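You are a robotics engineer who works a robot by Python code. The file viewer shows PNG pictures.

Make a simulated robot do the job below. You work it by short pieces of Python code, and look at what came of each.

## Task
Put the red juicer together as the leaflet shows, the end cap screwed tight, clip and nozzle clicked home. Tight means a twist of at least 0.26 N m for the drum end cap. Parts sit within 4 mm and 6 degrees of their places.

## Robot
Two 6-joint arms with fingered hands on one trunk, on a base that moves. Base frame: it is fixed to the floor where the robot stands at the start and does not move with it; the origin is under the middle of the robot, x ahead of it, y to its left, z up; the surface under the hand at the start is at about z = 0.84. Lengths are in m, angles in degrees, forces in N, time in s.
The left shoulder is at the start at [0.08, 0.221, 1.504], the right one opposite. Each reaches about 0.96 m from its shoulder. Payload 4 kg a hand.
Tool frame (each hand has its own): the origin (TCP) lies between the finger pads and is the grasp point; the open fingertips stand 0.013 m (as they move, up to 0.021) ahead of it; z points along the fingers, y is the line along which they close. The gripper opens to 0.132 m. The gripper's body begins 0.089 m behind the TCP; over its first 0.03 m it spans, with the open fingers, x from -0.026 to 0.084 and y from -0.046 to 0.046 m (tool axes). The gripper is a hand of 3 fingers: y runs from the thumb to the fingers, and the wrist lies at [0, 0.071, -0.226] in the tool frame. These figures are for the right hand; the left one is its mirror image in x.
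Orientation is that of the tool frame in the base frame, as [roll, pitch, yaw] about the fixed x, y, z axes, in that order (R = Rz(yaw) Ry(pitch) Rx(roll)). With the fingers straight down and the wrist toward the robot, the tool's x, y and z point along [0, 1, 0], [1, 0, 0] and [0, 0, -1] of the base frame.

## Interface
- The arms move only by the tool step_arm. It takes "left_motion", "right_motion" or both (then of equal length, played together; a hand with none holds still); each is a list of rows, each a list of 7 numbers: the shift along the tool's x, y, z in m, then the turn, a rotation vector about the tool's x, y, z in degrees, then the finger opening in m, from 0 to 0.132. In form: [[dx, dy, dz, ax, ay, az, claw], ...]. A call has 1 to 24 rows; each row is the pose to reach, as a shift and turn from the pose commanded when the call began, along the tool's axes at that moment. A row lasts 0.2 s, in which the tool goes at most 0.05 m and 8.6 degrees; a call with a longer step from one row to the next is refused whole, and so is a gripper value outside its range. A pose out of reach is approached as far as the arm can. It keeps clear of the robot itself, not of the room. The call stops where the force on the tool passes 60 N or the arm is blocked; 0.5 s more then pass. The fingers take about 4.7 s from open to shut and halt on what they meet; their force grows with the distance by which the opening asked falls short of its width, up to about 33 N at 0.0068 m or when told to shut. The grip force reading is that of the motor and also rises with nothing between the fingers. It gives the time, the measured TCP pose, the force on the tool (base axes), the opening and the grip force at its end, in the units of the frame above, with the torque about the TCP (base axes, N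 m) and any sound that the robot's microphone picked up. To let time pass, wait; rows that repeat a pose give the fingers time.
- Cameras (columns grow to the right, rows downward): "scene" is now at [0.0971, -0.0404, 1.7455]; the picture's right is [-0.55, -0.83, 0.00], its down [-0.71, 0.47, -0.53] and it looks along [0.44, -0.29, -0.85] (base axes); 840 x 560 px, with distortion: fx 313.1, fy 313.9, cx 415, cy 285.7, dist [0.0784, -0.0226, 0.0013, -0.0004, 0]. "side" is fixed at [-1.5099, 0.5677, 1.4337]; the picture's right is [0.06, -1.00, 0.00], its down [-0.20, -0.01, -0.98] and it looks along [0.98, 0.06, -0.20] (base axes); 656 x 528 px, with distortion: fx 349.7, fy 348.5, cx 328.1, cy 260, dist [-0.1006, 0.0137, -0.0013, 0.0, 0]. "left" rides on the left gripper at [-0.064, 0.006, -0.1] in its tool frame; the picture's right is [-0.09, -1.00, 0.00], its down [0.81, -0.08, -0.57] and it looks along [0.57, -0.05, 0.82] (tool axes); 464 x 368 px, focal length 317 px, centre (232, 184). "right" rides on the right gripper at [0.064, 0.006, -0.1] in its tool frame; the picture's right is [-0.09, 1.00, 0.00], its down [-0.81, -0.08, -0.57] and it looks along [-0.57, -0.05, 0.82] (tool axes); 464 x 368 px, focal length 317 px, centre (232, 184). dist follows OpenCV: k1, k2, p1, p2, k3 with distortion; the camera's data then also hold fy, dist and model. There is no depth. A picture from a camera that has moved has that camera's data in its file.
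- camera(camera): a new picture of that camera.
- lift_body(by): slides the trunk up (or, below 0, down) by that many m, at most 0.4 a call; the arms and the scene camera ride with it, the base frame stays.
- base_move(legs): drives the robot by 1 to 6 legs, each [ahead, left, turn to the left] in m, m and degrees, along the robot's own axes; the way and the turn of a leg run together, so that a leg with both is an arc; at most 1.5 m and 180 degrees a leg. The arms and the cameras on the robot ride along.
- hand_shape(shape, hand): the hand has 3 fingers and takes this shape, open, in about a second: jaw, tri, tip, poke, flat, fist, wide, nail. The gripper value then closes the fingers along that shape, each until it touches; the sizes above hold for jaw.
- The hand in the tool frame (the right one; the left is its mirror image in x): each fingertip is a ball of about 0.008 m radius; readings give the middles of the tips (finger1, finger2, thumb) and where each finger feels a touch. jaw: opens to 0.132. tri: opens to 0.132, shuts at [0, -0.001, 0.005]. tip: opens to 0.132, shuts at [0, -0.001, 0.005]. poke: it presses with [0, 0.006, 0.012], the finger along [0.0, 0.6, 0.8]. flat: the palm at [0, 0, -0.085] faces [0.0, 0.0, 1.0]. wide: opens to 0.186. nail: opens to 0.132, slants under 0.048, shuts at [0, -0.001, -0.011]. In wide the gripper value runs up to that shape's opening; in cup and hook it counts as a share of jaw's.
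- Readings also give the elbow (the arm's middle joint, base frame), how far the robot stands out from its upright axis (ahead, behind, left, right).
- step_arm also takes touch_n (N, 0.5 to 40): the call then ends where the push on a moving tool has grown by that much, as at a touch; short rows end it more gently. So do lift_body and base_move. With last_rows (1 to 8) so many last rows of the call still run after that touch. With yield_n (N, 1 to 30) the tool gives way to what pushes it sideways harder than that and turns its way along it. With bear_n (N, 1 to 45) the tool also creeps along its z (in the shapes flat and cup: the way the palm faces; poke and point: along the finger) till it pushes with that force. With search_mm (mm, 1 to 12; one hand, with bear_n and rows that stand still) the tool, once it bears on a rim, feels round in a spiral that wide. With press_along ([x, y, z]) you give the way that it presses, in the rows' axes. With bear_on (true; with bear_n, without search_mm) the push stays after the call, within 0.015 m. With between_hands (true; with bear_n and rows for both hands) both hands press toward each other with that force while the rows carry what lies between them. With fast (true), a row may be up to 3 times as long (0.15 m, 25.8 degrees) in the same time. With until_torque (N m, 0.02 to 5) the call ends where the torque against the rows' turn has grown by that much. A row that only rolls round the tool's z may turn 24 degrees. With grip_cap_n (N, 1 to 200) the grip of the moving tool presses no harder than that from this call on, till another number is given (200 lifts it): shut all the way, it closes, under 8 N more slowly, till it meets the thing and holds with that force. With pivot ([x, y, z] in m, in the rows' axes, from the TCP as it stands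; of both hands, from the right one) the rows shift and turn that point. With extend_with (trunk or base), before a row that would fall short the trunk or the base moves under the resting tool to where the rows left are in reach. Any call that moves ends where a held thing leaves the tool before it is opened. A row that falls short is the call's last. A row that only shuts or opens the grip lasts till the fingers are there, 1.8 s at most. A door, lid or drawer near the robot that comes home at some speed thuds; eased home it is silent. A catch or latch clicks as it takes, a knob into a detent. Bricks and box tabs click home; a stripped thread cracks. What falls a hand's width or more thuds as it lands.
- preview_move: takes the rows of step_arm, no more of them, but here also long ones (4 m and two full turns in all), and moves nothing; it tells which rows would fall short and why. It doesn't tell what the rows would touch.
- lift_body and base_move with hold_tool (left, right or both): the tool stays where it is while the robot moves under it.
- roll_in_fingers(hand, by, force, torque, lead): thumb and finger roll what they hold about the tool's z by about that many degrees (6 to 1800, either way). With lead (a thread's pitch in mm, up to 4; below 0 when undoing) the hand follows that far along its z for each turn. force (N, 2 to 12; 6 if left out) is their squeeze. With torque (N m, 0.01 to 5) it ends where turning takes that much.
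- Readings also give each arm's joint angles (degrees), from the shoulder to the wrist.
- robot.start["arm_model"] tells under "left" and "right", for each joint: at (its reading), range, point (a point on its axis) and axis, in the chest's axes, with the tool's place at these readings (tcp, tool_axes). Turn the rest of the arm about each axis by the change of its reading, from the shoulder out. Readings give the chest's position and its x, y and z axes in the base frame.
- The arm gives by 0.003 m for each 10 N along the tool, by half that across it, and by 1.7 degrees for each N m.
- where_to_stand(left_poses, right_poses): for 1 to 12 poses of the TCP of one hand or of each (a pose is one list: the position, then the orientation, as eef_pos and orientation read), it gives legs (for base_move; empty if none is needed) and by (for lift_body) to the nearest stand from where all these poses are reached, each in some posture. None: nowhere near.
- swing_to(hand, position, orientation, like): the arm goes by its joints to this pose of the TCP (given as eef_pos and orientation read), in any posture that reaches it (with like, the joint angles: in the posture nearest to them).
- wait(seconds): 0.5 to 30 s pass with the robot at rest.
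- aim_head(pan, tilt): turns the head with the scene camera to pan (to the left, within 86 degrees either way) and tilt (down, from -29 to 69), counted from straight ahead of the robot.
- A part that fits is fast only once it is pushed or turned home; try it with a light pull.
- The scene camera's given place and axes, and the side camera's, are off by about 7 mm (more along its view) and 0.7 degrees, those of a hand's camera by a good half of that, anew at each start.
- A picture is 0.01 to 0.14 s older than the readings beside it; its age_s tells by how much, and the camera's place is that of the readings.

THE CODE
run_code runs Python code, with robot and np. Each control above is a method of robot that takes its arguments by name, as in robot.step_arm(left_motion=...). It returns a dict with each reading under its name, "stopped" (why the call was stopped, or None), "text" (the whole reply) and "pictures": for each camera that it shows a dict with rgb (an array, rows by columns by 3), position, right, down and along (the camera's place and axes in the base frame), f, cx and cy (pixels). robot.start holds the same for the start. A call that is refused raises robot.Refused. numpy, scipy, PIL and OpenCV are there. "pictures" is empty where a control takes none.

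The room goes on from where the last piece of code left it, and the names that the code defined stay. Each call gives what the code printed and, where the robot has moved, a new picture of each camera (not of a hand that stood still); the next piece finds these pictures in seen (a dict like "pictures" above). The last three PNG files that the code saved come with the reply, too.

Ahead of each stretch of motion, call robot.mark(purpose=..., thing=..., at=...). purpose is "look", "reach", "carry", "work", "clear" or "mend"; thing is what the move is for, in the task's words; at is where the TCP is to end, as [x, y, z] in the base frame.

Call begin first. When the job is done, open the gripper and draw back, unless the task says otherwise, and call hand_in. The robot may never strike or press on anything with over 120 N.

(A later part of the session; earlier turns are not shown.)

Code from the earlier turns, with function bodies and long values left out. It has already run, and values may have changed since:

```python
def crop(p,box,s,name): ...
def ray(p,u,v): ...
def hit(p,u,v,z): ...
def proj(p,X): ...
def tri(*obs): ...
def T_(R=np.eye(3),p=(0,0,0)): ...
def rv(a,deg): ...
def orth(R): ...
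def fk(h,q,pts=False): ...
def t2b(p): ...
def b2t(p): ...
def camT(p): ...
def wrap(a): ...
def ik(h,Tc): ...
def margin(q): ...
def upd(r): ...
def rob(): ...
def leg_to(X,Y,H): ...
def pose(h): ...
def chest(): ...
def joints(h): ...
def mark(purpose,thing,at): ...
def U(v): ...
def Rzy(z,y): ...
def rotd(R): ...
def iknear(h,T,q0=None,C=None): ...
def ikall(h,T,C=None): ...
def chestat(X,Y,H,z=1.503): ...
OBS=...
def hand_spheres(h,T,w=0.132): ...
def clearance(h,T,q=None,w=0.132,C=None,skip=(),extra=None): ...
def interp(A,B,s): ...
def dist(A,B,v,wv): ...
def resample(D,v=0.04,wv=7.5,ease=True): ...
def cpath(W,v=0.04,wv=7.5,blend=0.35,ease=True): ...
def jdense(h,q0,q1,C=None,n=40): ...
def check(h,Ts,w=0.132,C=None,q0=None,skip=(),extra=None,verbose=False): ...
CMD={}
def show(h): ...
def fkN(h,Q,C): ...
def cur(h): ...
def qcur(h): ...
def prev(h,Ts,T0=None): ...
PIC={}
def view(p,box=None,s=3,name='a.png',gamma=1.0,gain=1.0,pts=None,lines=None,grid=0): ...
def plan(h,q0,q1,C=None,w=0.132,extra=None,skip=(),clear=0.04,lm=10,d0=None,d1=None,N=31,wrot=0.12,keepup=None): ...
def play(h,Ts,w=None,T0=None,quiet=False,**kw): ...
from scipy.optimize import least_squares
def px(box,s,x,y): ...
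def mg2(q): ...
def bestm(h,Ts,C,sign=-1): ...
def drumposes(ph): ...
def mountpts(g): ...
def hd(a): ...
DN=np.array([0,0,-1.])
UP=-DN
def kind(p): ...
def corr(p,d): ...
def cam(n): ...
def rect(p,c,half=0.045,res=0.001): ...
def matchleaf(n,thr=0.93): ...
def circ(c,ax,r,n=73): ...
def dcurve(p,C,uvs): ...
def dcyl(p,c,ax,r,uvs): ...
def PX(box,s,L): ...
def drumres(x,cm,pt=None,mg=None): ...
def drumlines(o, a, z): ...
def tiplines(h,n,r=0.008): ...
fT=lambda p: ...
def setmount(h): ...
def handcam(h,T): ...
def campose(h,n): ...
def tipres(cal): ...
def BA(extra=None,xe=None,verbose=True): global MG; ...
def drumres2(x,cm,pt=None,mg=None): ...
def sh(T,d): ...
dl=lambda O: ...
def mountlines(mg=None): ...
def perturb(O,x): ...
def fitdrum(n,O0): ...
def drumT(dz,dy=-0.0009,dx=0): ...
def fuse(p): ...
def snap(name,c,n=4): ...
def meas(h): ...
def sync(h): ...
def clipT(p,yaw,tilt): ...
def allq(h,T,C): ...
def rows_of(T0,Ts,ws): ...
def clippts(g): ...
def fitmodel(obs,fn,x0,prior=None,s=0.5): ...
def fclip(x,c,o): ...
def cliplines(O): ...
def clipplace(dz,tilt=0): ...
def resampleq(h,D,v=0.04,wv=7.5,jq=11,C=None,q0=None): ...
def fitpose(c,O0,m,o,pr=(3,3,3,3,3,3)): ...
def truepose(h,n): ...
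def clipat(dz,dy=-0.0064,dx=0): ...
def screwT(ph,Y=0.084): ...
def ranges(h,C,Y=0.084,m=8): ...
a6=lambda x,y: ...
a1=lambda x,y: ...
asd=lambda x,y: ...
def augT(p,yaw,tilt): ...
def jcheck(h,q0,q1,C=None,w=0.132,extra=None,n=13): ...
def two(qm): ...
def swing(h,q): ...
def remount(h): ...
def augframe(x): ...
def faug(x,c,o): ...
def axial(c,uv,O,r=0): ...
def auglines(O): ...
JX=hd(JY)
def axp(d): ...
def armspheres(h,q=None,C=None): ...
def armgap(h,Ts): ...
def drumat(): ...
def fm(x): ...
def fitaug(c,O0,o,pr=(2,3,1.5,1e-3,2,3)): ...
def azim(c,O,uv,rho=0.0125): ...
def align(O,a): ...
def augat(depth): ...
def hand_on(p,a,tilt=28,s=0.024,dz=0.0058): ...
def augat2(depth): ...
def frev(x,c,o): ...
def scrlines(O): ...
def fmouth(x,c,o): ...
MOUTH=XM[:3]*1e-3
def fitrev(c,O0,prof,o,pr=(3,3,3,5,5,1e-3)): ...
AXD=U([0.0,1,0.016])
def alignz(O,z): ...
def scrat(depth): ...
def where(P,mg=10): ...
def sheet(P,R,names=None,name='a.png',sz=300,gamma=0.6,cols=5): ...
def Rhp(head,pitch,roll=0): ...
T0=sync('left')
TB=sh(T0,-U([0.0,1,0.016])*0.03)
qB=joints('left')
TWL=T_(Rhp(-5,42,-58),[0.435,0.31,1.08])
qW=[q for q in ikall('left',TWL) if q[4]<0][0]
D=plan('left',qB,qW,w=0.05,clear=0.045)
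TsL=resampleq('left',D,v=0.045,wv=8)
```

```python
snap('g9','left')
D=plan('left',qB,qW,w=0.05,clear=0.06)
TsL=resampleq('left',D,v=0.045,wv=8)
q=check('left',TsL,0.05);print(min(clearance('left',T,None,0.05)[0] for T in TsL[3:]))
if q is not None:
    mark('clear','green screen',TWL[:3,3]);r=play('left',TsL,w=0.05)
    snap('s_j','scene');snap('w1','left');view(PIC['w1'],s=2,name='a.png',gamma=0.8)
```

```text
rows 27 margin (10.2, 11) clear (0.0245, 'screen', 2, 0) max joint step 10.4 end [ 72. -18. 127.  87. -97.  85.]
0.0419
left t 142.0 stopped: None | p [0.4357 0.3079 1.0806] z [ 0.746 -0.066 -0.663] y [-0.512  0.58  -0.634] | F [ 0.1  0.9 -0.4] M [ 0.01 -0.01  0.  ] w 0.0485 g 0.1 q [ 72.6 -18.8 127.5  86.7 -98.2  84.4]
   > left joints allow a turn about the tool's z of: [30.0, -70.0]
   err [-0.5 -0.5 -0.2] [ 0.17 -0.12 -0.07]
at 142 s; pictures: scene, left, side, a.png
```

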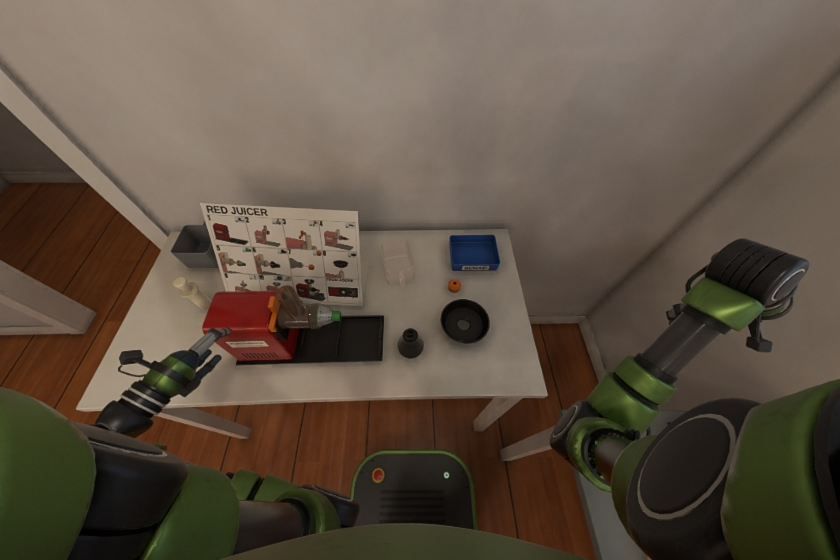

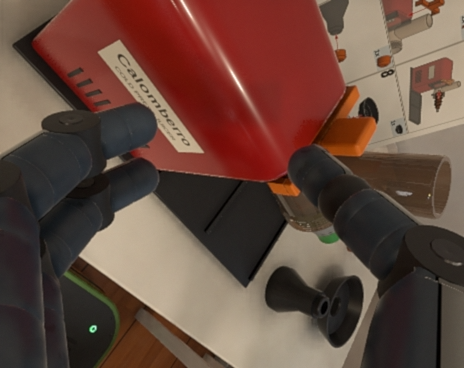

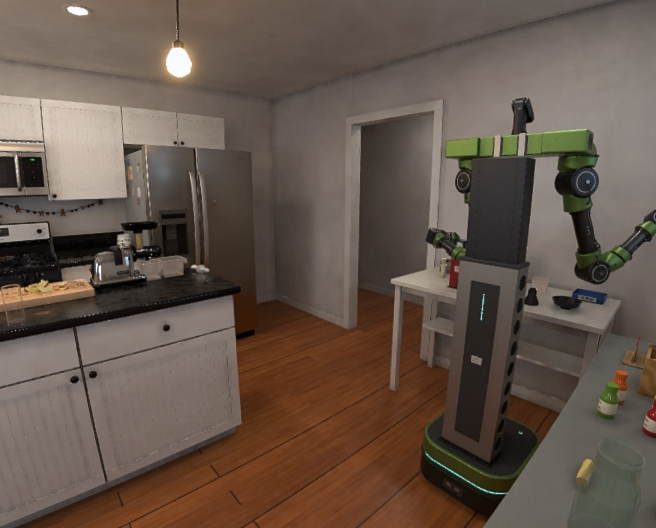

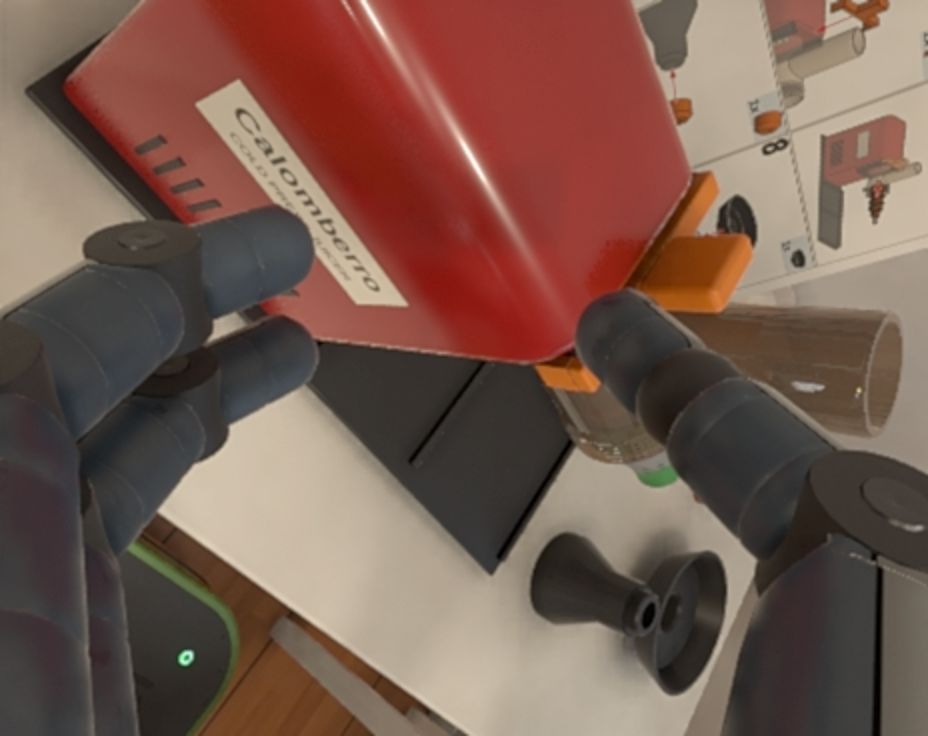

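```python
bA=(255,255,375,355);view(cam('w1'),bA,s=9,name='a.png',gamma=0.55)
bB=(388,292,498,368);view(cam('s_j'),bB,s=11,name='b.png',gamma=0.55)
```

```text
at 142 s; pictures: a.png, b.png
```

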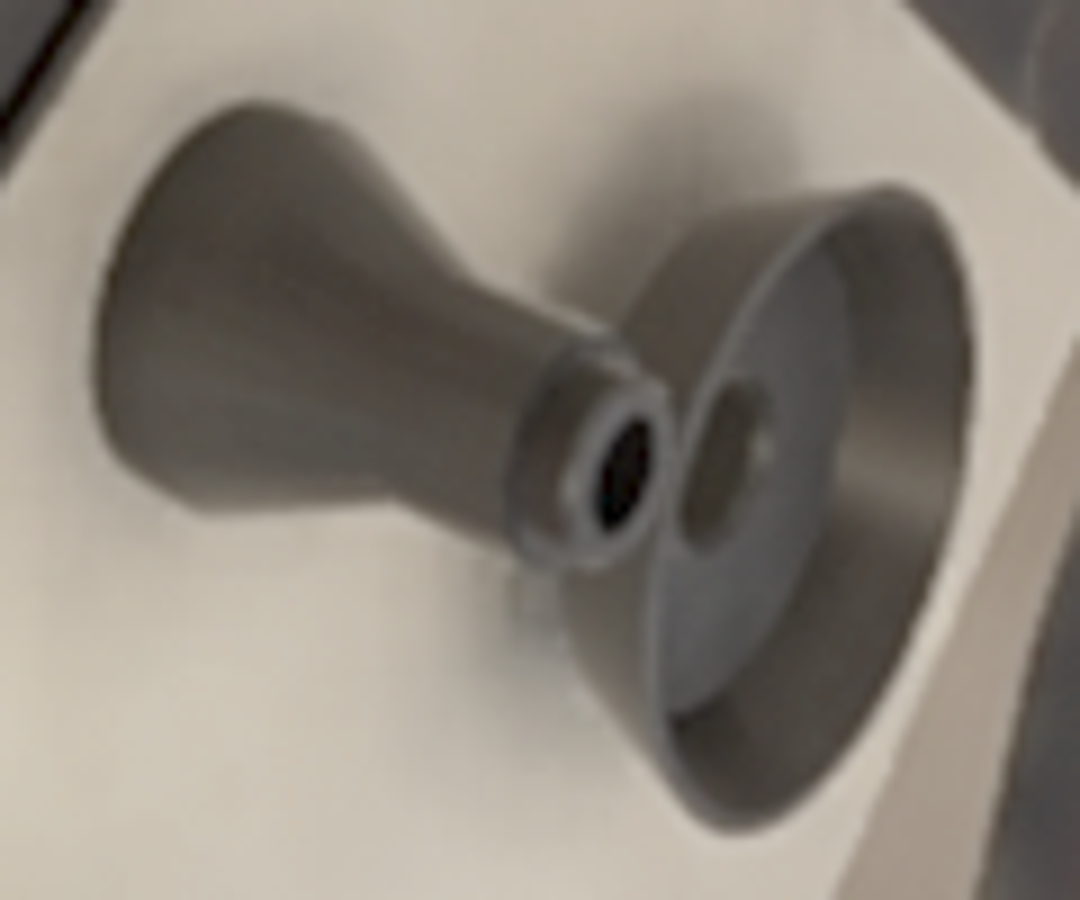

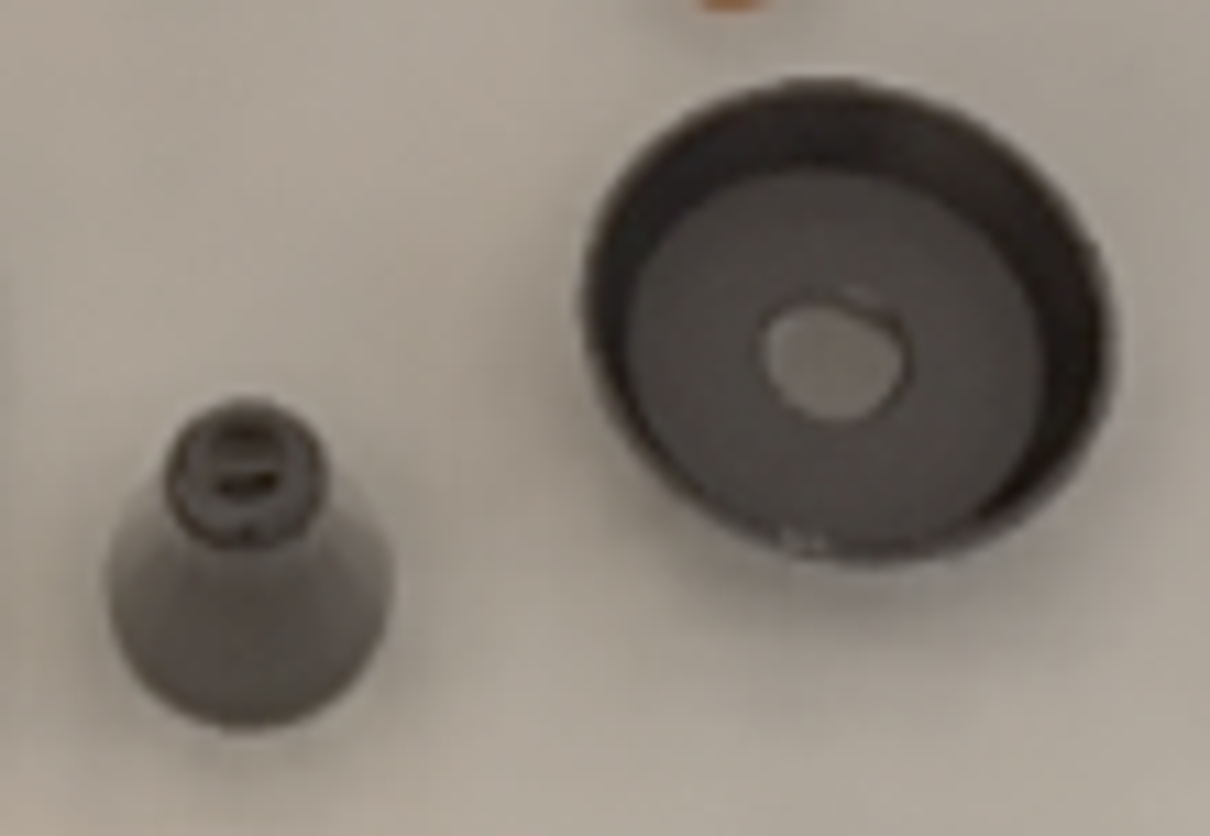

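```python
A=lambda L:PX(bA,9,L);B=lambda L:PX(bB,11,L)
obsC={'w1':{0:A([(95,340),(110,265),(150,185),(200,125),(255,100),(95,400),(110,448)]),1:A([(205,517),(338,125)]),2:A([(392,496),(467,275)]),3:A([(507,500),(512,450),(535,390),(570,348),(600,337),(520,553)]),4:A([(565,510),(585,440),(615,395),(648,378),(670,410),(662,480),(635,540),(595,565)])},
 's_j':{0:B([(107,590),(125,665),(180,715),(250,730),(320,712),(372,660),(394,590)]),3:B([(165,480),(185,530),(250,552),(310,525),(329,478)]),4:B([(247,397)])}}
x0=[515,-92,840.5,37,856,37,890,19,915,19,925,15]
def zmid(c,pair,xy):
    zs=[]
    for uv in pair:
        o,d=ray(c,*uv);s=np.linalg.lstsq(np.stack([UP,-d],1),o-np.r_[xy,0],rcond=None)[0];zs.append((s[0]*1e3,np.linalg.norm(np.r_[xy,s[0]]-o-d*s[1])*1e3))
    return np.round(zs,1)
XC=fitmodel(obsC,frev,x0,lambda x:np.array([(x[2]-840.5)/0.5,(x[5]-x[3])/0.5,(x[7]-x[9])/0.5,(x[4]-858)/3,(x[6]-892)/3]))
print(zmid(cam('w1'),obsC['w1'][1],XC[:2]*1e-3),zmid(cam('w1'),obsC['w1'][2],XC[:2]*1e-3))
obsH={'w1':{0:A([(890,183),(945,230),(975,360),(960,500),(905,660),(830,775),(740,833),(680,795),(652,680),(662,500),(716,345),(797,233)]),1:A([(835,250),(850,340),(835,470),(790,600),(730,685),(680,715)]),2:A([(745,375),(772,420),(755,500),(705,552),(678,510),(695,440)])},
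's_j':{0:B([(582,300),(610,205),(700,110),(820,76),(950,110),(1060,200),(1118,340),(1085,460),(990,540),(860,568),(720,520),(625,430)]),1:B([(627,330),(660,245),(730,188),(820,170),(930,197),(1010,275),(1043,370),(1015,470)]),2:B([(757,350),(785,300),(835,287),(890,310),(912,360),(885,410),(835,423),(780,400)])}}
XH=fitmodel(obsH,frev,[555,-255,880,65,860,55,860,20],lambda x:np.array([(x[4]-x[6])/0.5]))
def revl(x): return [circ(np.r_[x[:2],x[2+2*k]]*1e-3,UP,x[3+2*k]*1e-3) for k in range((len(x)-2)//2)]
view(cam('w1'),bA,s=9,name='a.png',gamma=0.55,lines=revl(XC)+revl(XH))
```

```text
[516.92 -97.68 840.45  38.63 857.9   38.63 889.74  20.65 917.1   20.51 925.9   15.94] 
+- [0.89 1.19 0.48 0.58 2.23 0.68 2.13 0.7  0.88 0.57 0.76 0.38] max res px 0.4 nz 0.14
[[853.6  38.1]
 [851.2  37.7]] [[886.8  20.1]
 [886.3  20.6]]
[ 574.09 -259.51  884.59   70.86  861.4    56.64  861.41   20.32] 
+- [1.17 1.66 1.55 0.36 1.66 0.57 1.64 0.42] max res px 0.8 nz 0.03
at 142 s; pictures: a.png
```

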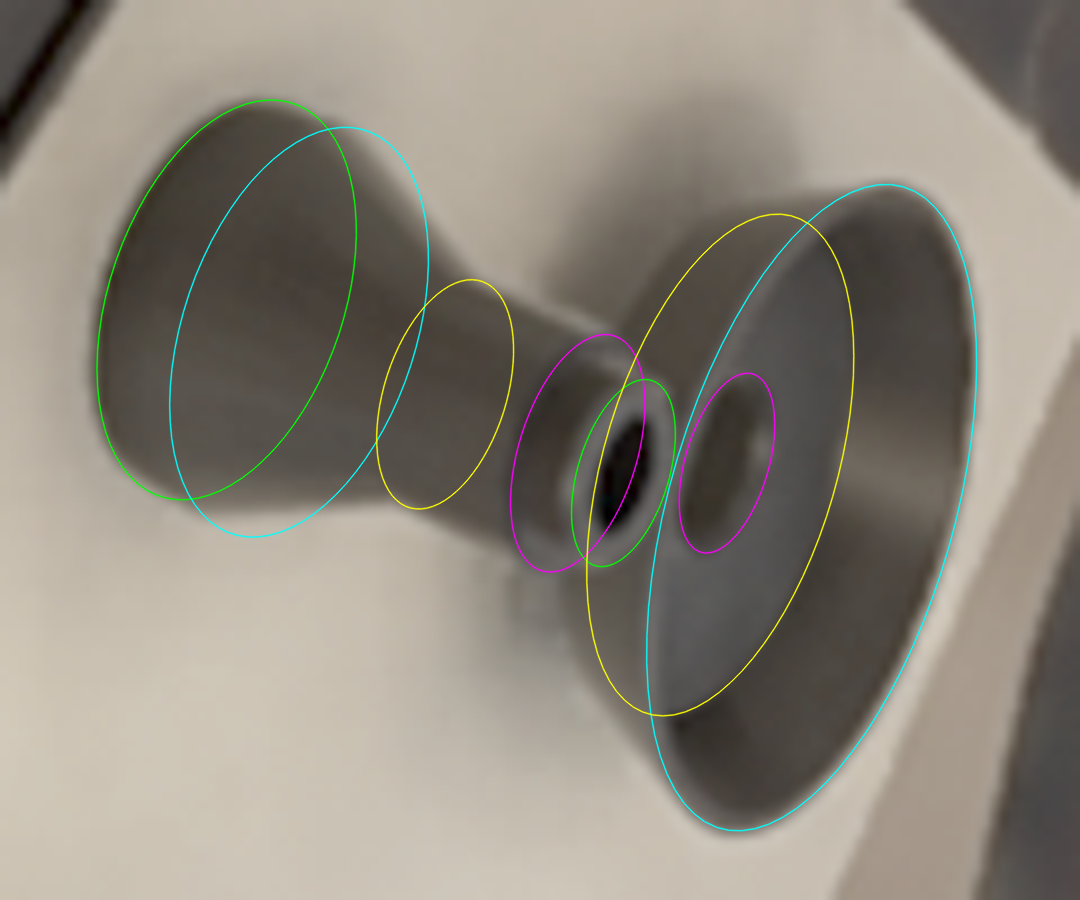

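```python
OBS['cap']=([0.478,-0.137,0.84],[0.556,-0.059,0.927]);OBS['hopper']=([0.503,-0.331,0.84],[0.645,-0.188,0.886])
OBS['plate']=([0.47,-0.012,0.84],[0.615,0.39,0.86])
CP=np.r_[XC[:2]*1e-3,0.8405]
q0=joints('right');qS=[q for q in ikall('right',screwT(-45,-0.005)) if q[4]>0][0];print(q0,qS)
capx=[[0,0,0.035,0.042]]
for yaw in (120,140,160,250,270,290):
    T=T_(Rzy(DN,hd(yaw)),CP+[0,0,0.11])
    for q in ikall('right',T):
        D1=plan('right',q0,q,w=0.07);D2=plan('right',q,qS,w=0.04,extra=capx,skip=('cap',))
        L=lambda D:(round(sum(np.linalg.norm(a[:3,3]-b[:3,3]) for a,b in zip(D[:-1],D[1:])),2),round(sum(np.linalg.norm(rotd(a[:3,:3].T@b[:3,:3])) for a,b in zip(D[:-1],D[1:]))))
        print(yaw,q.round(0),len(resample(D1)),L(D1),len(resample(D2)),L(D2))
```

```text
[ 42.3  13.2 122.6 149.3  97.8  40.1] [-14.5155   4.1092  63.7511 -44.3749  66.4561 -80.7464]
120 [ -40.   10.   96.  -42. -108.  -94.] 52 (np.float64(0.62), 381) 19 (np.float64(0.12), 130)
120 [-40.  10.  96. 138. 108.  86.] 17 (np.float64(0.62), 54) 45 (np.float64(0.27), 327)
140 [ -40.    7.  100.  -40.  -96. -109.] 53 (np.float64(0.62), 390) 17 (np.float64(0.12), 119)
140 [-40.   7. 100. 140.  96.  71.] 17 (np.float64(0.62), 62) 44 (np.float64(0.24), 318)
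160 [ -39.    3.  105.  -33.  -85. -126.] 54 (np.float64(0.63), 395) 16 (np.float64(0.11), 112)
160 [-39.   3. 105. 147.  85.  54.] 17 (np.float64(0.62), 82) 43 (np.float64(0.21), 314)
250 [-24.   2. 106.  29. -79. 135.] 27 (np.float64(0.63), 193) 41 (np.float64(0.13), 293)
250 [ -24.    2.  106. -151.   79.  -45.] 46 (np.float64(0.68), 331) 14 (np.float64(0.11), 93)
270 [-22.   5. 103.  37. -90. 117.] 29 (np.float64(0.63), 209) 39 (np.float64(0.12), 281)
270 [ -22.    5.  103. -143.   90.  -63.] 46 (np.float64(0.68), 332) 15 (np.float64(0.11), 99)
290 [ -22.    8.   98.   41. -102.  101.] 32 (np.float64(0.63), 226) 37 (np.float64(0.12), 268)
290 [ -22.    8.   98. -139.  102.  -79.] 46 (np.float64(0.68), 336) 16 (np.float64(0.11), 107)
at 142 s; pictures: none, as the robot has not moved
```

```python
c=cam('s_i');print(hit(c,937/1.6,512/1.6,0),hit(c,980/1.6,650/1.6,0));c=cam('r_1');print(hit(c,180,108,0),hit(c,140,0,0))
OBS['rwall']=([-1,-1.2,0],[1.1,-0.9,3]);OBS['table2']=([-0.6,-1.0,0],[0.31,-0.5,1.0])
TA=T_(Rzy(DN,hd(255)),CP+[0,0,0.115]);qA=[q for q in ikall('right',TA) if q[4]>0][0]
D=plan('right',q0,qA,w=0.07,clear=0.06,d1=DN)
TsR=resampleq('right',D,v=0.045,wv=8.3);check('right',TsR,0.07,verbose=True)
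```

```text
[ 0.9663 -1.1092  0.    ] [ 0.5006 -1.0884 -0.    ]
[ 0.9744 -1.0939  0.    ] [ 0.5687 -1.102   0.    ]
0 [ 0.4423 -0.6733  1.1267] [ 39.  13. 122. 144.  98.  39.] (0.1009, 'table2', 19)
1 [ 0.4431 -0.6606  1.1293] [ 34.  13. 121. 134.  99.  38.] (0.1071, 'table2', 19)
2 [ 0.4432 -0.6463  1.1346] [ 28.  13. 119. 124. 100.  36.] (0.1138, 'table2', 19)
3 [ 0.4425 -0.6309  1.1409] [ 23.  13. 116. 115. 101.  35.] (0.1208, 'table2', 19)
4 [ 0.4413 -0.615   1.1473] [ 19.  13. 114. 106. 102.  33.] (0.1276, 'table2', 19)
5 [ 0.44   -0.5993  1.1533] [ 15.  13. 110.  97. 102.  32.] (0.1337, 'table2', 19)
6 [ 0.4386 -0.5842  1.1586] [ 12.  13. 106.  89. 103.  31.] (0.1391, 'table2', 19)
7 [ 0.4375 -0.5698  1.1635] [  9.  13. 102.  82. 103.  30.] (0.1435, 'table2', 19)
8 [ 0.4366 -0.556   1.1679] [  7.  12.  98.  75. 104.  28.] (0.1469, 'table2', 19)
9 [ 0.4361 -0.5427  1.1721] [  5.  12.  94.  69. 104.  27.] (0.1495, 'table2', 19)
10 [ 0.4359 -0.5298  1.176 ] [  4.  12.  90.  63. 104.  26.] (0.1511, 'table2', 19)
11 [ 0.4361 -0.5169  1.1798] [  3.  11.  85.  56. 105.  24.] (0.1515, 'table2', 20)
12 [ 0.4365 -0.5038  1.1834] [  3.  11.  82.  50. 105.  22.] (0.149, 'table2', 20)
13 [ 0.4372 -0.4902  1.1869] [  3.  10.  78.  44. 105.  20.] (0.1328, 'hopper', 18)
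14 [ 0.4382 -0.476   1.1901] [  3.  10.  75.  38. 105.  18.] (0.1092, 'hopper', 18)
15 [ 0.4394 -0.4609  1.1929] [  4.   9.  72.  31. 105.  15.] (0.089, 'hopper', 18)
16 [ 0.4408 -0.4448  1.1951] [  5.   8.  69.  24. 105.  12.] (0.0731, 'hopper', 18)
17 [ 0.4424 -0.4275  1.1964] [  7.   8.  68.  17. 105.   9.] (0.0623, 'hopper', 18)
18 [ 0.4442 -0.4094  1.1963] [  8.   7.  66.  10. 105.   6.] (0.0573, 'hopper', 18)
19 [ 0.4463 -0.3905  1.1946] [ 10.   7.  66.   2. 105.   2.] (0.0578, 'hopper', 18)
20 [ 0.4488 -0.3712  1.1908] [ 12.   6.  65.  -5. 105.  -1.] (0.063, 'hopper', 18)
21 [ 0.4517 -0.3518  1.185 ] [ 14.   6.  66. -13. 105.  -5.] (0.0715, 'hopper', 18)
22 [ 0.455  -0.3326  1.1771] [ 16.   6.  66. -21. 105.  -9.] (0.0804, 'table', 18)
23 [ 0.4587 -0.3138  1.1674] [ 18.   6.  67. -28. 105. -12.] (0.0789, 'table2', 21)
24 [ 0.4627 -0.2956  1.1563] [ 19.   6.  69. -36. 105. -16.] (0.077, 'table2', 21)
25 [ 0.4669 -0.278   1.1444] [ 19.   6.  71. -43. 105. -19.] (0.0776, 'table2', 21)
26 [ 0.4713 -0.261   1.1322] [ 19.   7.  73. -50. 105. -23.] (0.0808, 'table2', 21)
27 [ 0.4759 -0.2446  1.1201] [ 18.   7.  75. -57. 105. -26.] (0.0869, 'table2', 21)
28 [ 0.4805 -0.2287  1.1083] [ 17.   8.  78. -63. 104. -28.] (0.0956, 'table2', 21)
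29 [ 0.4853 -0.213   1.0969] [ 15.   8.  81. -70. 104. -31.] (0.1065, 'table2', 21)
30 [ 0.4902 -0.1975  1.0857] [ 13.   8.  84. -76. 103. -33.] (0.1192, 'table2', 21)
31 [ 0.4951 -0.1821  1.0746] [ 10.   9.  88. -83. 102. -36.] (0.1207, 'cap', 0)
32 [ 0.5    -0.1667  1.0632] [  7.   9.  91. -89. 101. -38.] (0.1068, 'cap', 0)
33 [ 0.5047 -0.1515  1.0511] [  4.   9.  94. -96.  99. -40.] (0.0931, 'cap', 0)
34 [ 0.5089 -0.1369  1.038 ] [   0.    8.   97. -104.   98.  -42.] (0.0793, 'cap', 0)
35 [ 0.5123 -0.1235  1.0235] [  -4.    8.   99. -111.   95.  -44.] (0.0656, 'cap', 0)
36 [ 0.5147 -0.1124  1.0076] [  -8.    7.  102. -120.   93.  -45.] (0.0519, 'cap', 0)
37 [ 0.516  -0.1042  0.9908] [ -13.    6.  103. -128.   90.  -47.] (0.0386, 'cap', 0)
38 [ 0.5167 -0.0994  0.9747] [ -17.    5.  105. -136.   87.  -48.] (0.0268, 'cap', 0)
39 [ 0.5173 -0.0975  0.961 ] [ -22.    3.  106. -145.   84.  -49.] (0.0179, 'cap', 0)
40 [ 0.5179 -0.0973  0.9556] [ -24.    2.  106. -149.   82.  -49.] (0.0144, 'cap', 1)
rows 41 margin (9.9, 15) clear (0.0144, 'cap', 1, 40) max joint step 10.1 end [ -24.    2.  106. -149.   82.  -49.]
at 142 s; pictures: none, as the robot has not moved
```

```python
OBS['rwall']=([-1,-1.3,0],[1.1,-1.08,3])
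mark('reach','end cap',CP+[0,0,0.062])
r=play('right',TsR,w=0.066)
snap('k1','right');view(cam('k1'),s=2.5,name='a.png',gamma=0.6,lines=revl(XC))
```

```text
right t 151.7 stopped: None | p [ 0.5179 -0.0973  0.9546] z [ 0.005 -0.001 -1.   ] y [-0.261 -0.965  0.   ] | F [-0.4  1.  -0.1] M [-0.01  0.01  0.02] w 0.0657 g 0.1 q [ -24.     1.7  107.4 -149.4   82.6  -49. ]
   > right joints allow a turn about the tool's z of: [20.0, -50.0]
   err [-0.   0.1 -1. ] [-0.26 -0.05 -0.11]
at 152 s; pictures: scene, right, side, a.png
```

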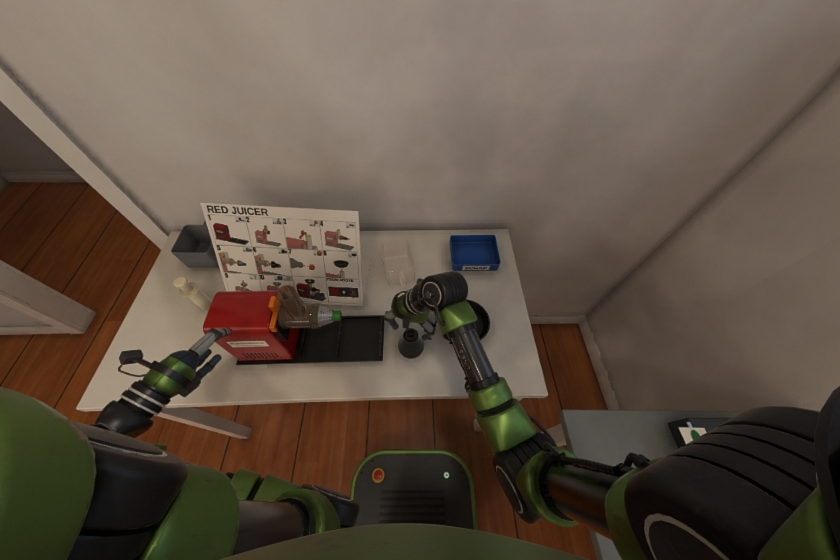

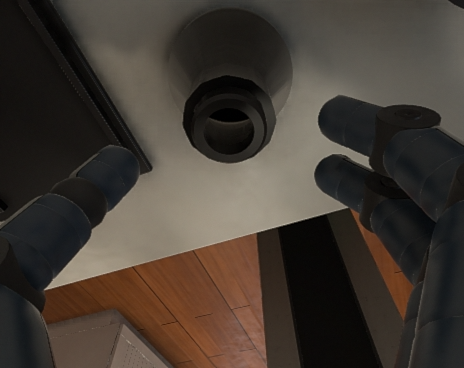

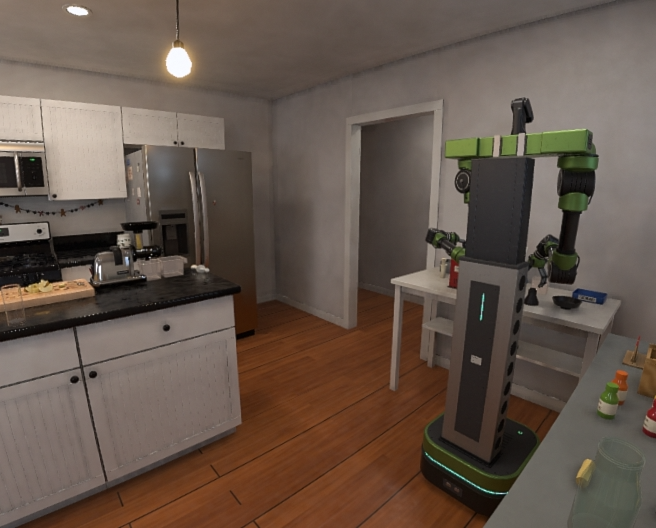

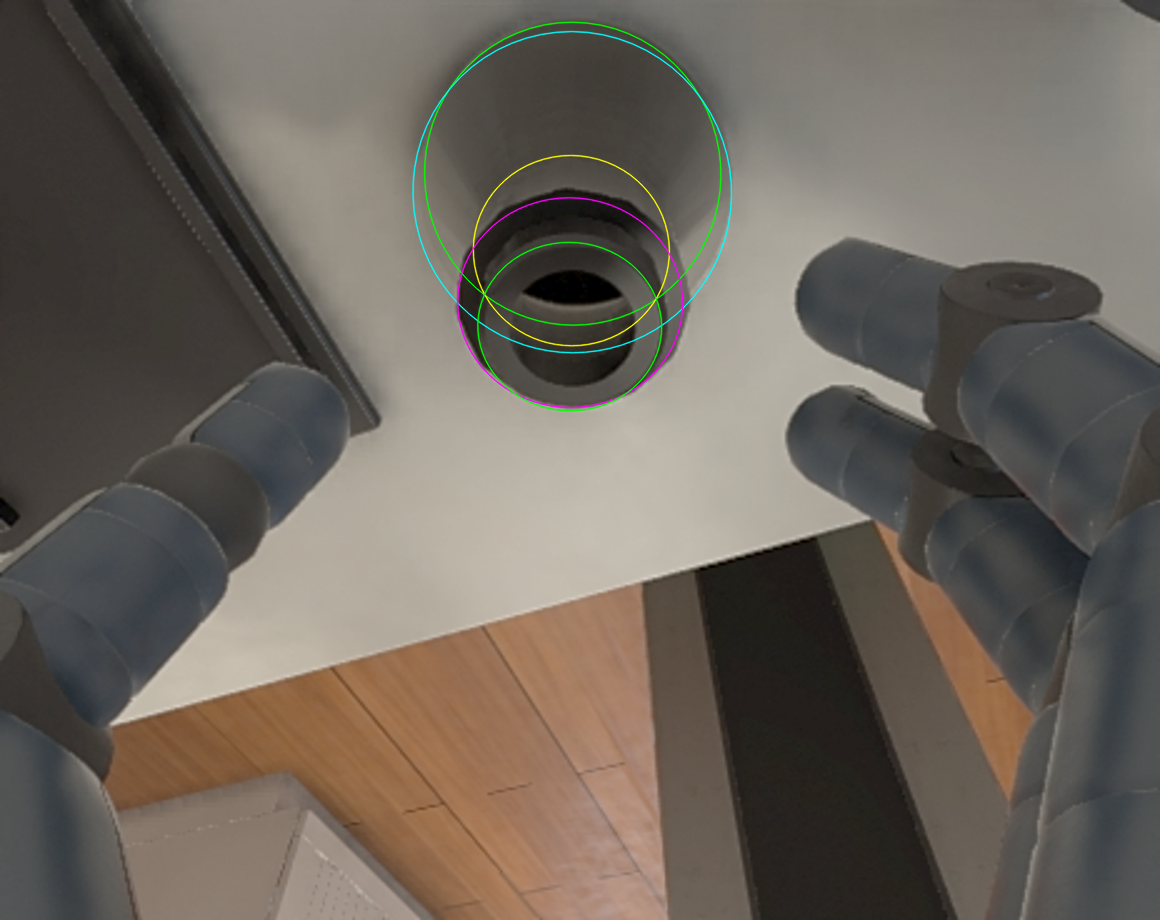

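```python
bK=(155,0,305,175);view(cam('k1'),bK,s=6,name='a.png',gamma=0.5,gain=1.2)
```

```text
at 152 s; pictures: a.png
```

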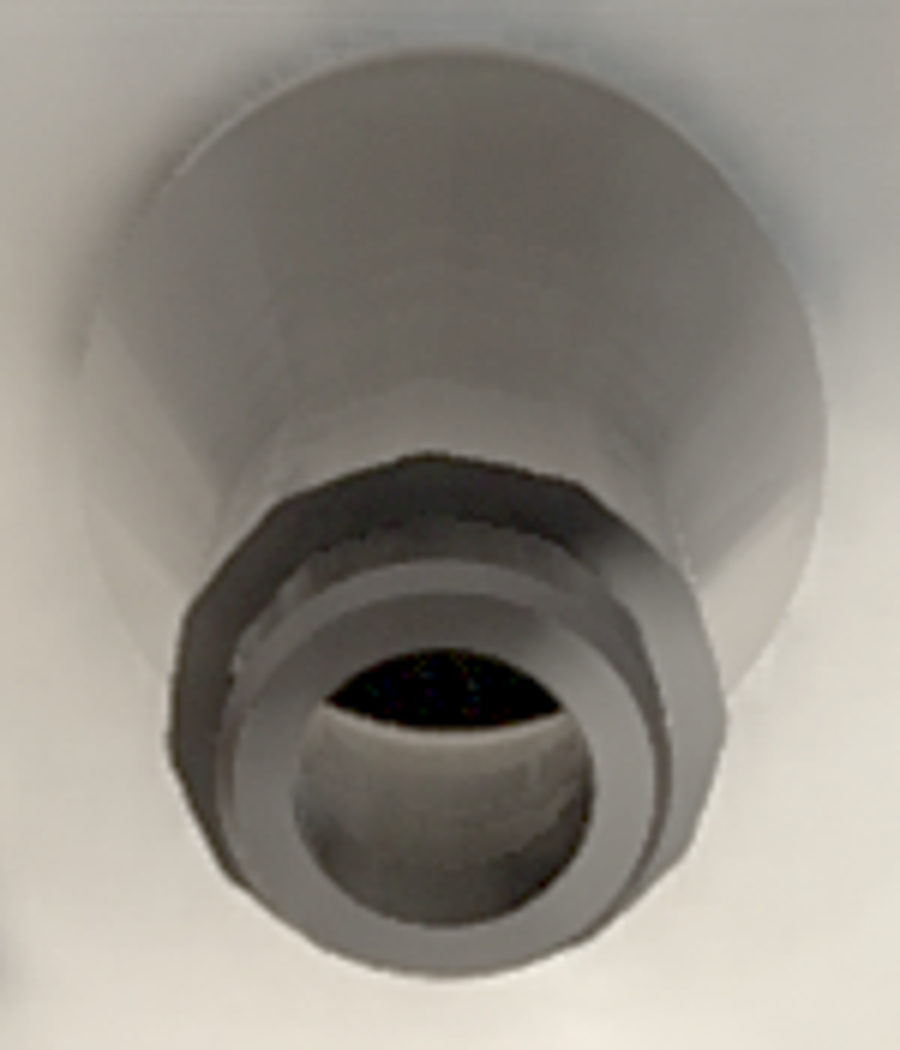

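```python
K=lambda L:PX(bK,6,L)
vert=K([(235,885),(170,757),(186,617),(285,503),(432,455),(583,487),(695,587),(728,727),(685,858)])
obsC['k1']={0:K([(450,45),(300,80),(600,72)]),1:K([(828,430),(800,585),(760,668),(82,520),(125,625),(815,330)]),3:vert,4:K([(440,592),(300,645),(235,780),(330,950),(445,980),(570,940),(655,780),(590,648)]),5:K([(440,648),(323,703),(294,790),(345,890),(445,927),(550,885),(594,785),(565,712)]),6:K([(440,558),(310,598),(217,770),(668,760),(580,597)])}
obsC['w1'].pop(2,None)
XC=fitmodel(obsC,frev,[517,-97.7,840.5,38.3,853,38.3,888,21,917,21,926,15.5,926,11,924,16.5],lambda x:np.array([(x[2]-840.5)/0.5,(x[5]-x[3])/0.3,(x[7]-x[9])/0.5,(x[4]-852.5)/1,(x[6]-888)/1,(x[10]-x[12])/0.1,(x[10]-x[14]-1.5)/1]))
c=cam('k1');V=np.array([hit(c,*v,XC[8]*1e-3) for v in vert]);
s_=least_squares(lambda x:(V[:,:2]-x[:2]-x[2]*np.stack([np.cos(x[3]-np.arange(9)*np.pi/6),np.sin(x[3]-np.arange(9)*np.pi/6)],1)).ravel(),[.517,-.098,.021,2.0]);print(s_.x,np.degrees(s_.x[3])%30,np.abs(s_.fun).max())
print(campose('right','k1')[:3,3],pose('right')[:3,3],cur('right')[:3,3])
view(cam('k1'),bK,s=6,name='a.png',gamma=0.5,gain=1.2,lines=revl(XC))
```

```text
[517.31 -98.2  840.55  38.87 852.57  38.91 888.    21.28 917.12  21.28 926.62  15.12 926.59  10.79 924.26  16.49] 
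+- [0.5  0.5  0.44 0.26 0.85 0.23 1.   0.52 0.55 0.13 0.52 0.11 0.52 0.1  0.71 0.16] max res px 1.0 nz 0.29
[ 0.517  -0.0986  0.0213  1.7902] 12.573735038587785 0.0007551812893514479
[ 0.5184 -0.0978  0.9555] [ 0.5179 -0.0973  0.9546] [ 0.5179 -0.0973  0.9556]
at 152 s; pictures: a.png
```

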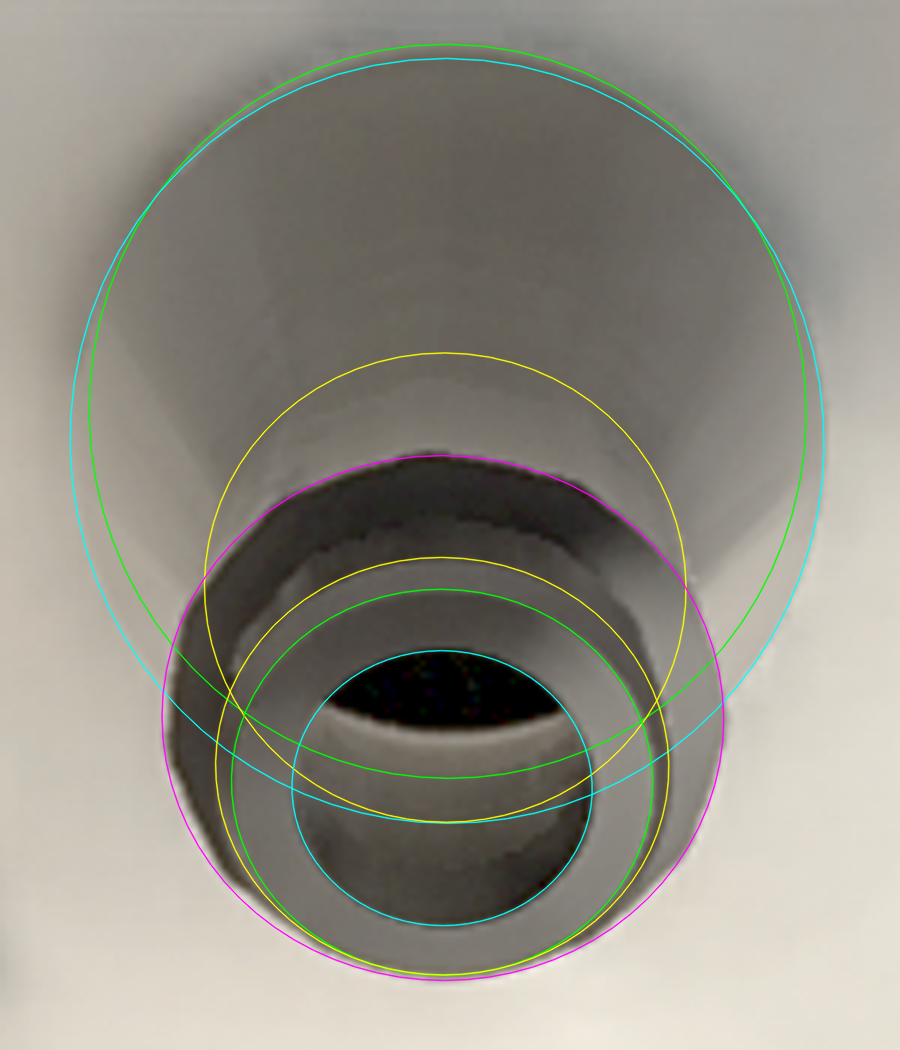

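```python
CP=np.r_[XC[:2]*1e-3,0.8405]
off=cur('right')[:3,3]-campose('right','k1')[:3,3]
TG=T_(Rzy(DN,hd(267.6)),np.r_[0.5171,-0.0984,0.8995]+off)
T0=cur('right');Ts=cpath([T0,T_(TG[:3,:3],TG[:3,3]+[0,0,0.02]),TG],v=0.018,wv=5)
r=play('right',Ts,w=list(np.linspace(0.064,0.052,len(Ts))),touch_n=6)
if not r['bad']:
    r=play('right',[TG,TG],w=0.026,grip_cap_n=26)
    snap('k2','right');view(cam('k2'),s=2.5,name='a.png',gamma=0.55,lines=revl(XC))
```

```text
right t 154.3 stopped: None | p [ 0.5165 -0.0985  0.9001] z [-0.002 -0.005 -1.   ] y [-0.045 -0.999  0.005] | F [ 0.3  0.6 -0.1] M [0.01 0.02 0.  ] w 0.0531 g 0.0 q [ -22.8    2.5   97.  -144.    82.4  -65. ]
   > right joints allow a turn about the tool's z of: [30.0, -50.0]
   err [-0.1 -0.5  0.5] [-0.3   0.11 -0.2 ]
right t 155.4 stopped: None | p [ 0.5166 -0.0985  0.9002] z [-0.002 -0.005 -1.   ] y [-0.045 -0.999  0.005] | F [-0.1 -0.1 -0.6] M [-0.06 -0.01  0.03] w 0.0355 g 26.6 q [ -22.8    2.5   97.  -144.1   82.4  -65. ]
   > left_mean force: [-0.34, 0.15, 0.08]
   > right_mean force: [0.17, 0.1, 0.18]
   > right_touch: [[0.008, 0.0209, 0.0048], [-0.009, 0.0201, 0.0049], [-0.0004, -0.0183, 0.0031]]
   > right joints allow a turn about the tool's z of: [30.0, -50.0]
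   err [-0.  -0.6  0.6] [-0.3   0.11 -0.2 ]
at 155 s; pictures: scene, right, side, a.png
```

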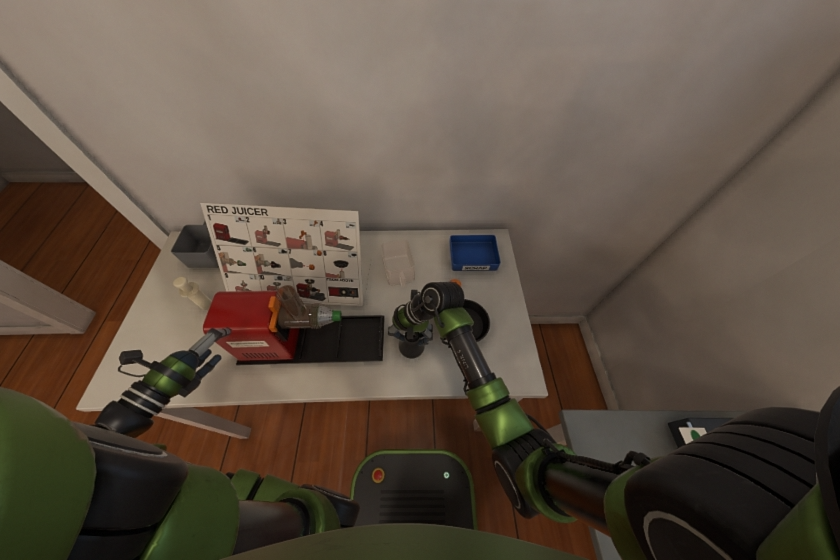

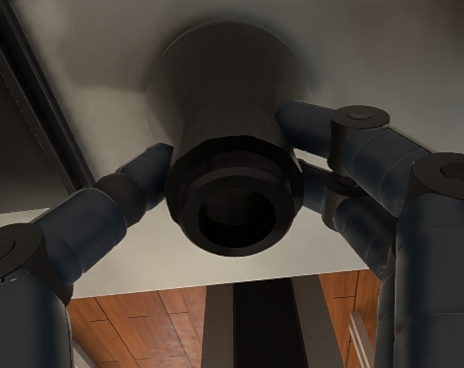

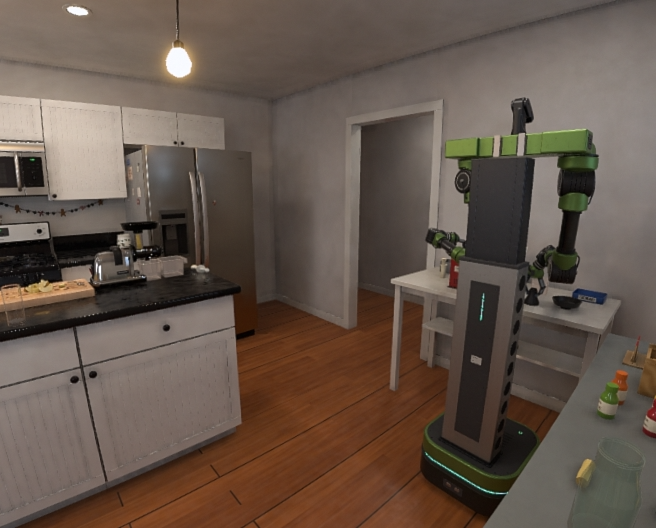

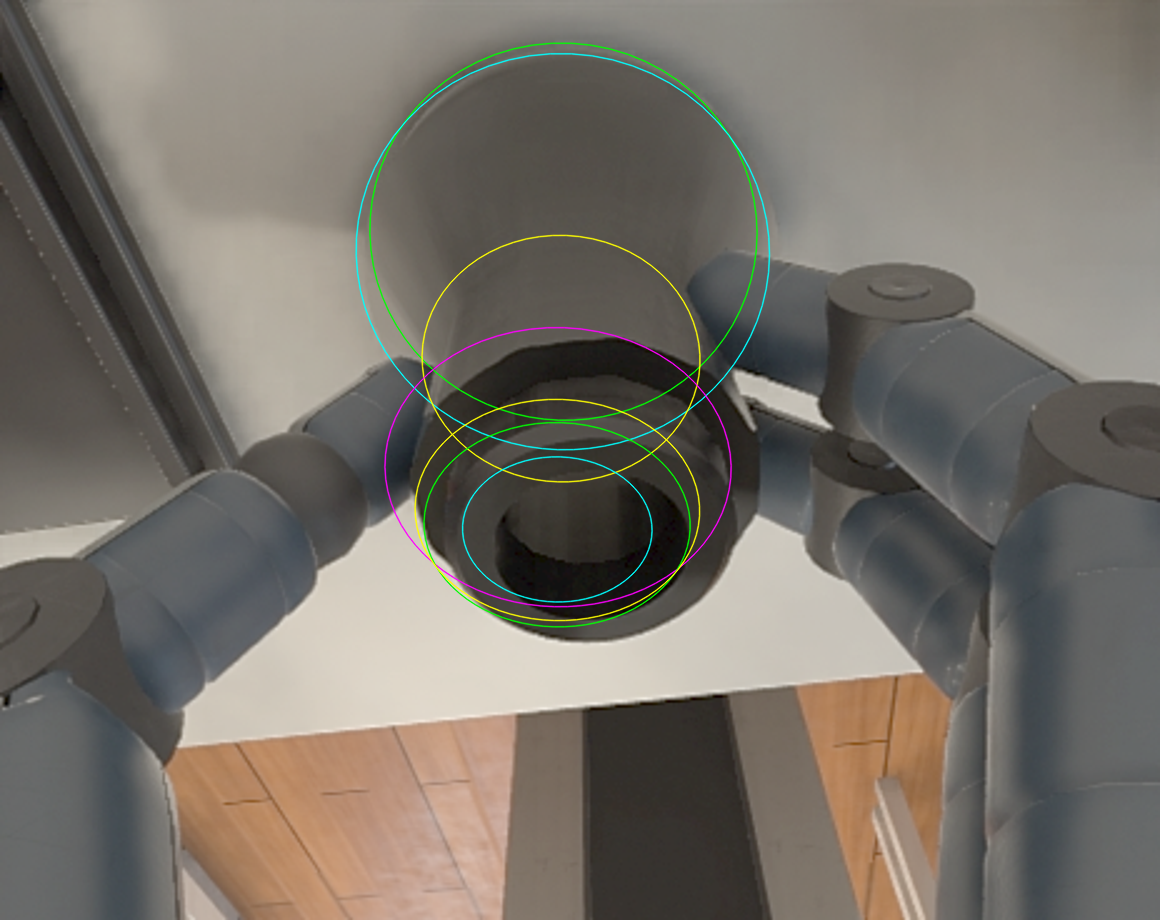

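```python
capx=[[0.025*np.cos(a),0.025*np.sin(a),0.046,0.017] for a in np.radians(np.arange(0,360,45))]
def axT(ph,Y):
    T=T_(Rzy(AXD,-JX*np.cos(np.radians(ph))+UP*np.sin(np.radians(ph))),MOUTH+AXD*(Y-MOUTH[1])/AXD[1]);return T
print(AXD,MOUTH)
T0=cur('right');T1=sh(T0,[0,0,0.02]);T2=axT(-45,0.008);T3=axT(-45,0.045)
q1=iknear('right',T1,joints('right'));q2=[q for q in ikall('right',T2) if q[4]>0][0]
D=plan('right',q1,q2,w=0.04,extra=capx,skip=('cap','screen'),d0=UP,d1=AXD)
Ts=resampleq('right',[T0]+D+[interp(T2,T3,.5),T3],v=0.022,wv=7)
q=check('right',Ts,0.04,skip=('cap',),extra=capx,verbose=True)
```

```text
[0.     0.9999 0.016 ] [0.5426 0.1334 0.993 ]
0 [ 0.517  -0.0978  0.9105] [ -22.    3.   98. -143.   84.  -65.] (0.0074, 'table', 22)
1 [ 0.518  -0.0969  0.9322] [ -20.    3.  101. -140.   85.  -63.] (0.0277, 'table', 21)
2 [ 0.5189 -0.0936  0.9499] [ -17.    3.  102. -133.   86.  -62.] (0.0433, 'table', 21)
3 [ 0.5203 -0.0864  0.9571] [ -15.    3.  100. -126.   85.  -62.] (0.0492, 'table', 21)
4 [ 0.5227 -0.0782  0.9578] [ -13.    4.   98. -120.   83.  -63.] (0.0494, 'table', 20)
5 [ 0.5255 -0.0714  0.9579] [ -11.    4.   95. -113.   81.  -64.] (0.0494, 'plate', 19)
6 [ 0.5282 -0.0661  0.9604] [ -10.    3.   92. -107.   79.  -65.] (0.0479, 'plate', 19)
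7 [ 0.5304 -0.0605  0.9655] [  -8.    3.   90. -100.   77.  -67.] (0.0478, 'plate', 20)
8 [ 0.532  -0.0528  0.9708] [ -8.   3.  87. -93.  75. -68.] (0.049, 'plate', 20)
9 [ 0.5339 -0.0443  0.9742] [ -8.   3.  83. -87.  74. -70.] (0.0518, 'plate', 20)
10 [ 0.5365 -0.038   0.9765] [ -8.   3.  79. -80.  72. -71.] (0.0521, 'screen', 25)
11 [ 0.5394 -0.0342  0.9796] [ -8.   3.  77. -73.  70. -73.] (0.0487, 'screen', 25)
12 [ 0.5415 -0.0297  0.9844] [ -9.   3.  74. -65.  69. -76.] (0.0451, 'screen', 24)
13 [ 0.5424 -0.0204  0.9894] [-11.   3.  70. -57.  67. -78.] (0.0362, 'hopper', 18)
14 [ 0.5426 -0.0056  0.992 ] [-14.   4.  66. -48.  67. -81.] (0.0167, 'hopper', 18)
15 [0.5429 0.0124 0.9916] [-17.   5.  61. -41.  66. -84.] (0.0023, 'hopper', 18)
16 [0.5426 0.0341 0.9915] [-20.   6.  60. -39.  65. -87.] (-0.0144, 'screen', 21)
17 [0.5426 0.045  0.9916] [-22.   7.  59. -37.  64. -88.] (-0.017, 'screen', 25)
rows 18 margin (20.6, 0) clear (-0.017, 'screen', 25, 17) max joint step 8.8 end [-22.   7.  59. -37.  64. -88.]
at 155 s; pictures: none, as the robot has not moved
```

```python
T2=axT(-24,0.008);T3=axT(-32,0.045)
q2=[q for q in ikall('right',T2) if q[4]>0][0]
D=plan('right',q1,q2,w=0.04,extra=capx,skip=('cap','screen'),d0=UP,d1=AXD)
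Ts=resampleq('right',[T0]+D+[interp(T2,T3,.5),T3],v=0.022,wv=7)
q=check('right',Ts[1:],0.04,skip=('cap','screen','screen2'),extra=capx)
cl=min(clearance('right',T,None,0.04,skip=('cap','screen','screen2'))[0] for T in Ts);print(cl)
if q is not None and cl>0.018:
    mark('carry','end cap',axT(0,0.078)[:3,3]);r=play('right',Ts)
    snap('k3','right');snap('w2','left');snap('s_k','scene')
    bK=(130,0,330,275);view(cam('k3'),bK,s=4,name='a.png',gamma=0.5)
    view(cam('w2'),(260,160,400,300),s=7,name='b.png',gamma=0.6)
```

```text
rows 19 margin (23.3, 0) clear (0.018, 'hopper', 18, 18) max joint step 7.7 end [-22.   4.  65. -39.  53. -76.]
0.018
at 155 s; pictures: none, as the robot has not moved
```

```python
mark('carry','end cap',axT(0,0.078)[:3,3]);r=play('right',Ts)
snap('k3','right');snap('w2','left');snap('s_k','scene')
bK=(130,0,330,275);view(cam('k3'),bK,s=4,name='a.png',gamma=0.5)
view(cam('w2'),(260,160,400,300),s=7,name='b.png',gamma=0.6)
```

```text
right t 160.0 stopped: None | p [0.5427 0.0458 0.9901] z [0.002 1.    0.013] y [-0.848  0.008 -0.53 ] | F [-0.1 -0.4 -1.1] M [-0.01 -0.04 -0.01] w 0.0355 g 25.8 q [-23.1   3.3  65.8 -39.2  52.1 -75.9]
   > right_touch: [[0.0089, 0.021, 0.0048], [-0.0098, 0.0203, 0.0053], [0.0004, -0.0183, 0.0033]]
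   > right joints allow a turn about the tool's z of: [40.0, -90.0]
   err [ 0.1  0.8 -1.5] [-0.17  0.   -0.09]
at 160 s; pictures: scene, right, side, a.png, b.png
```

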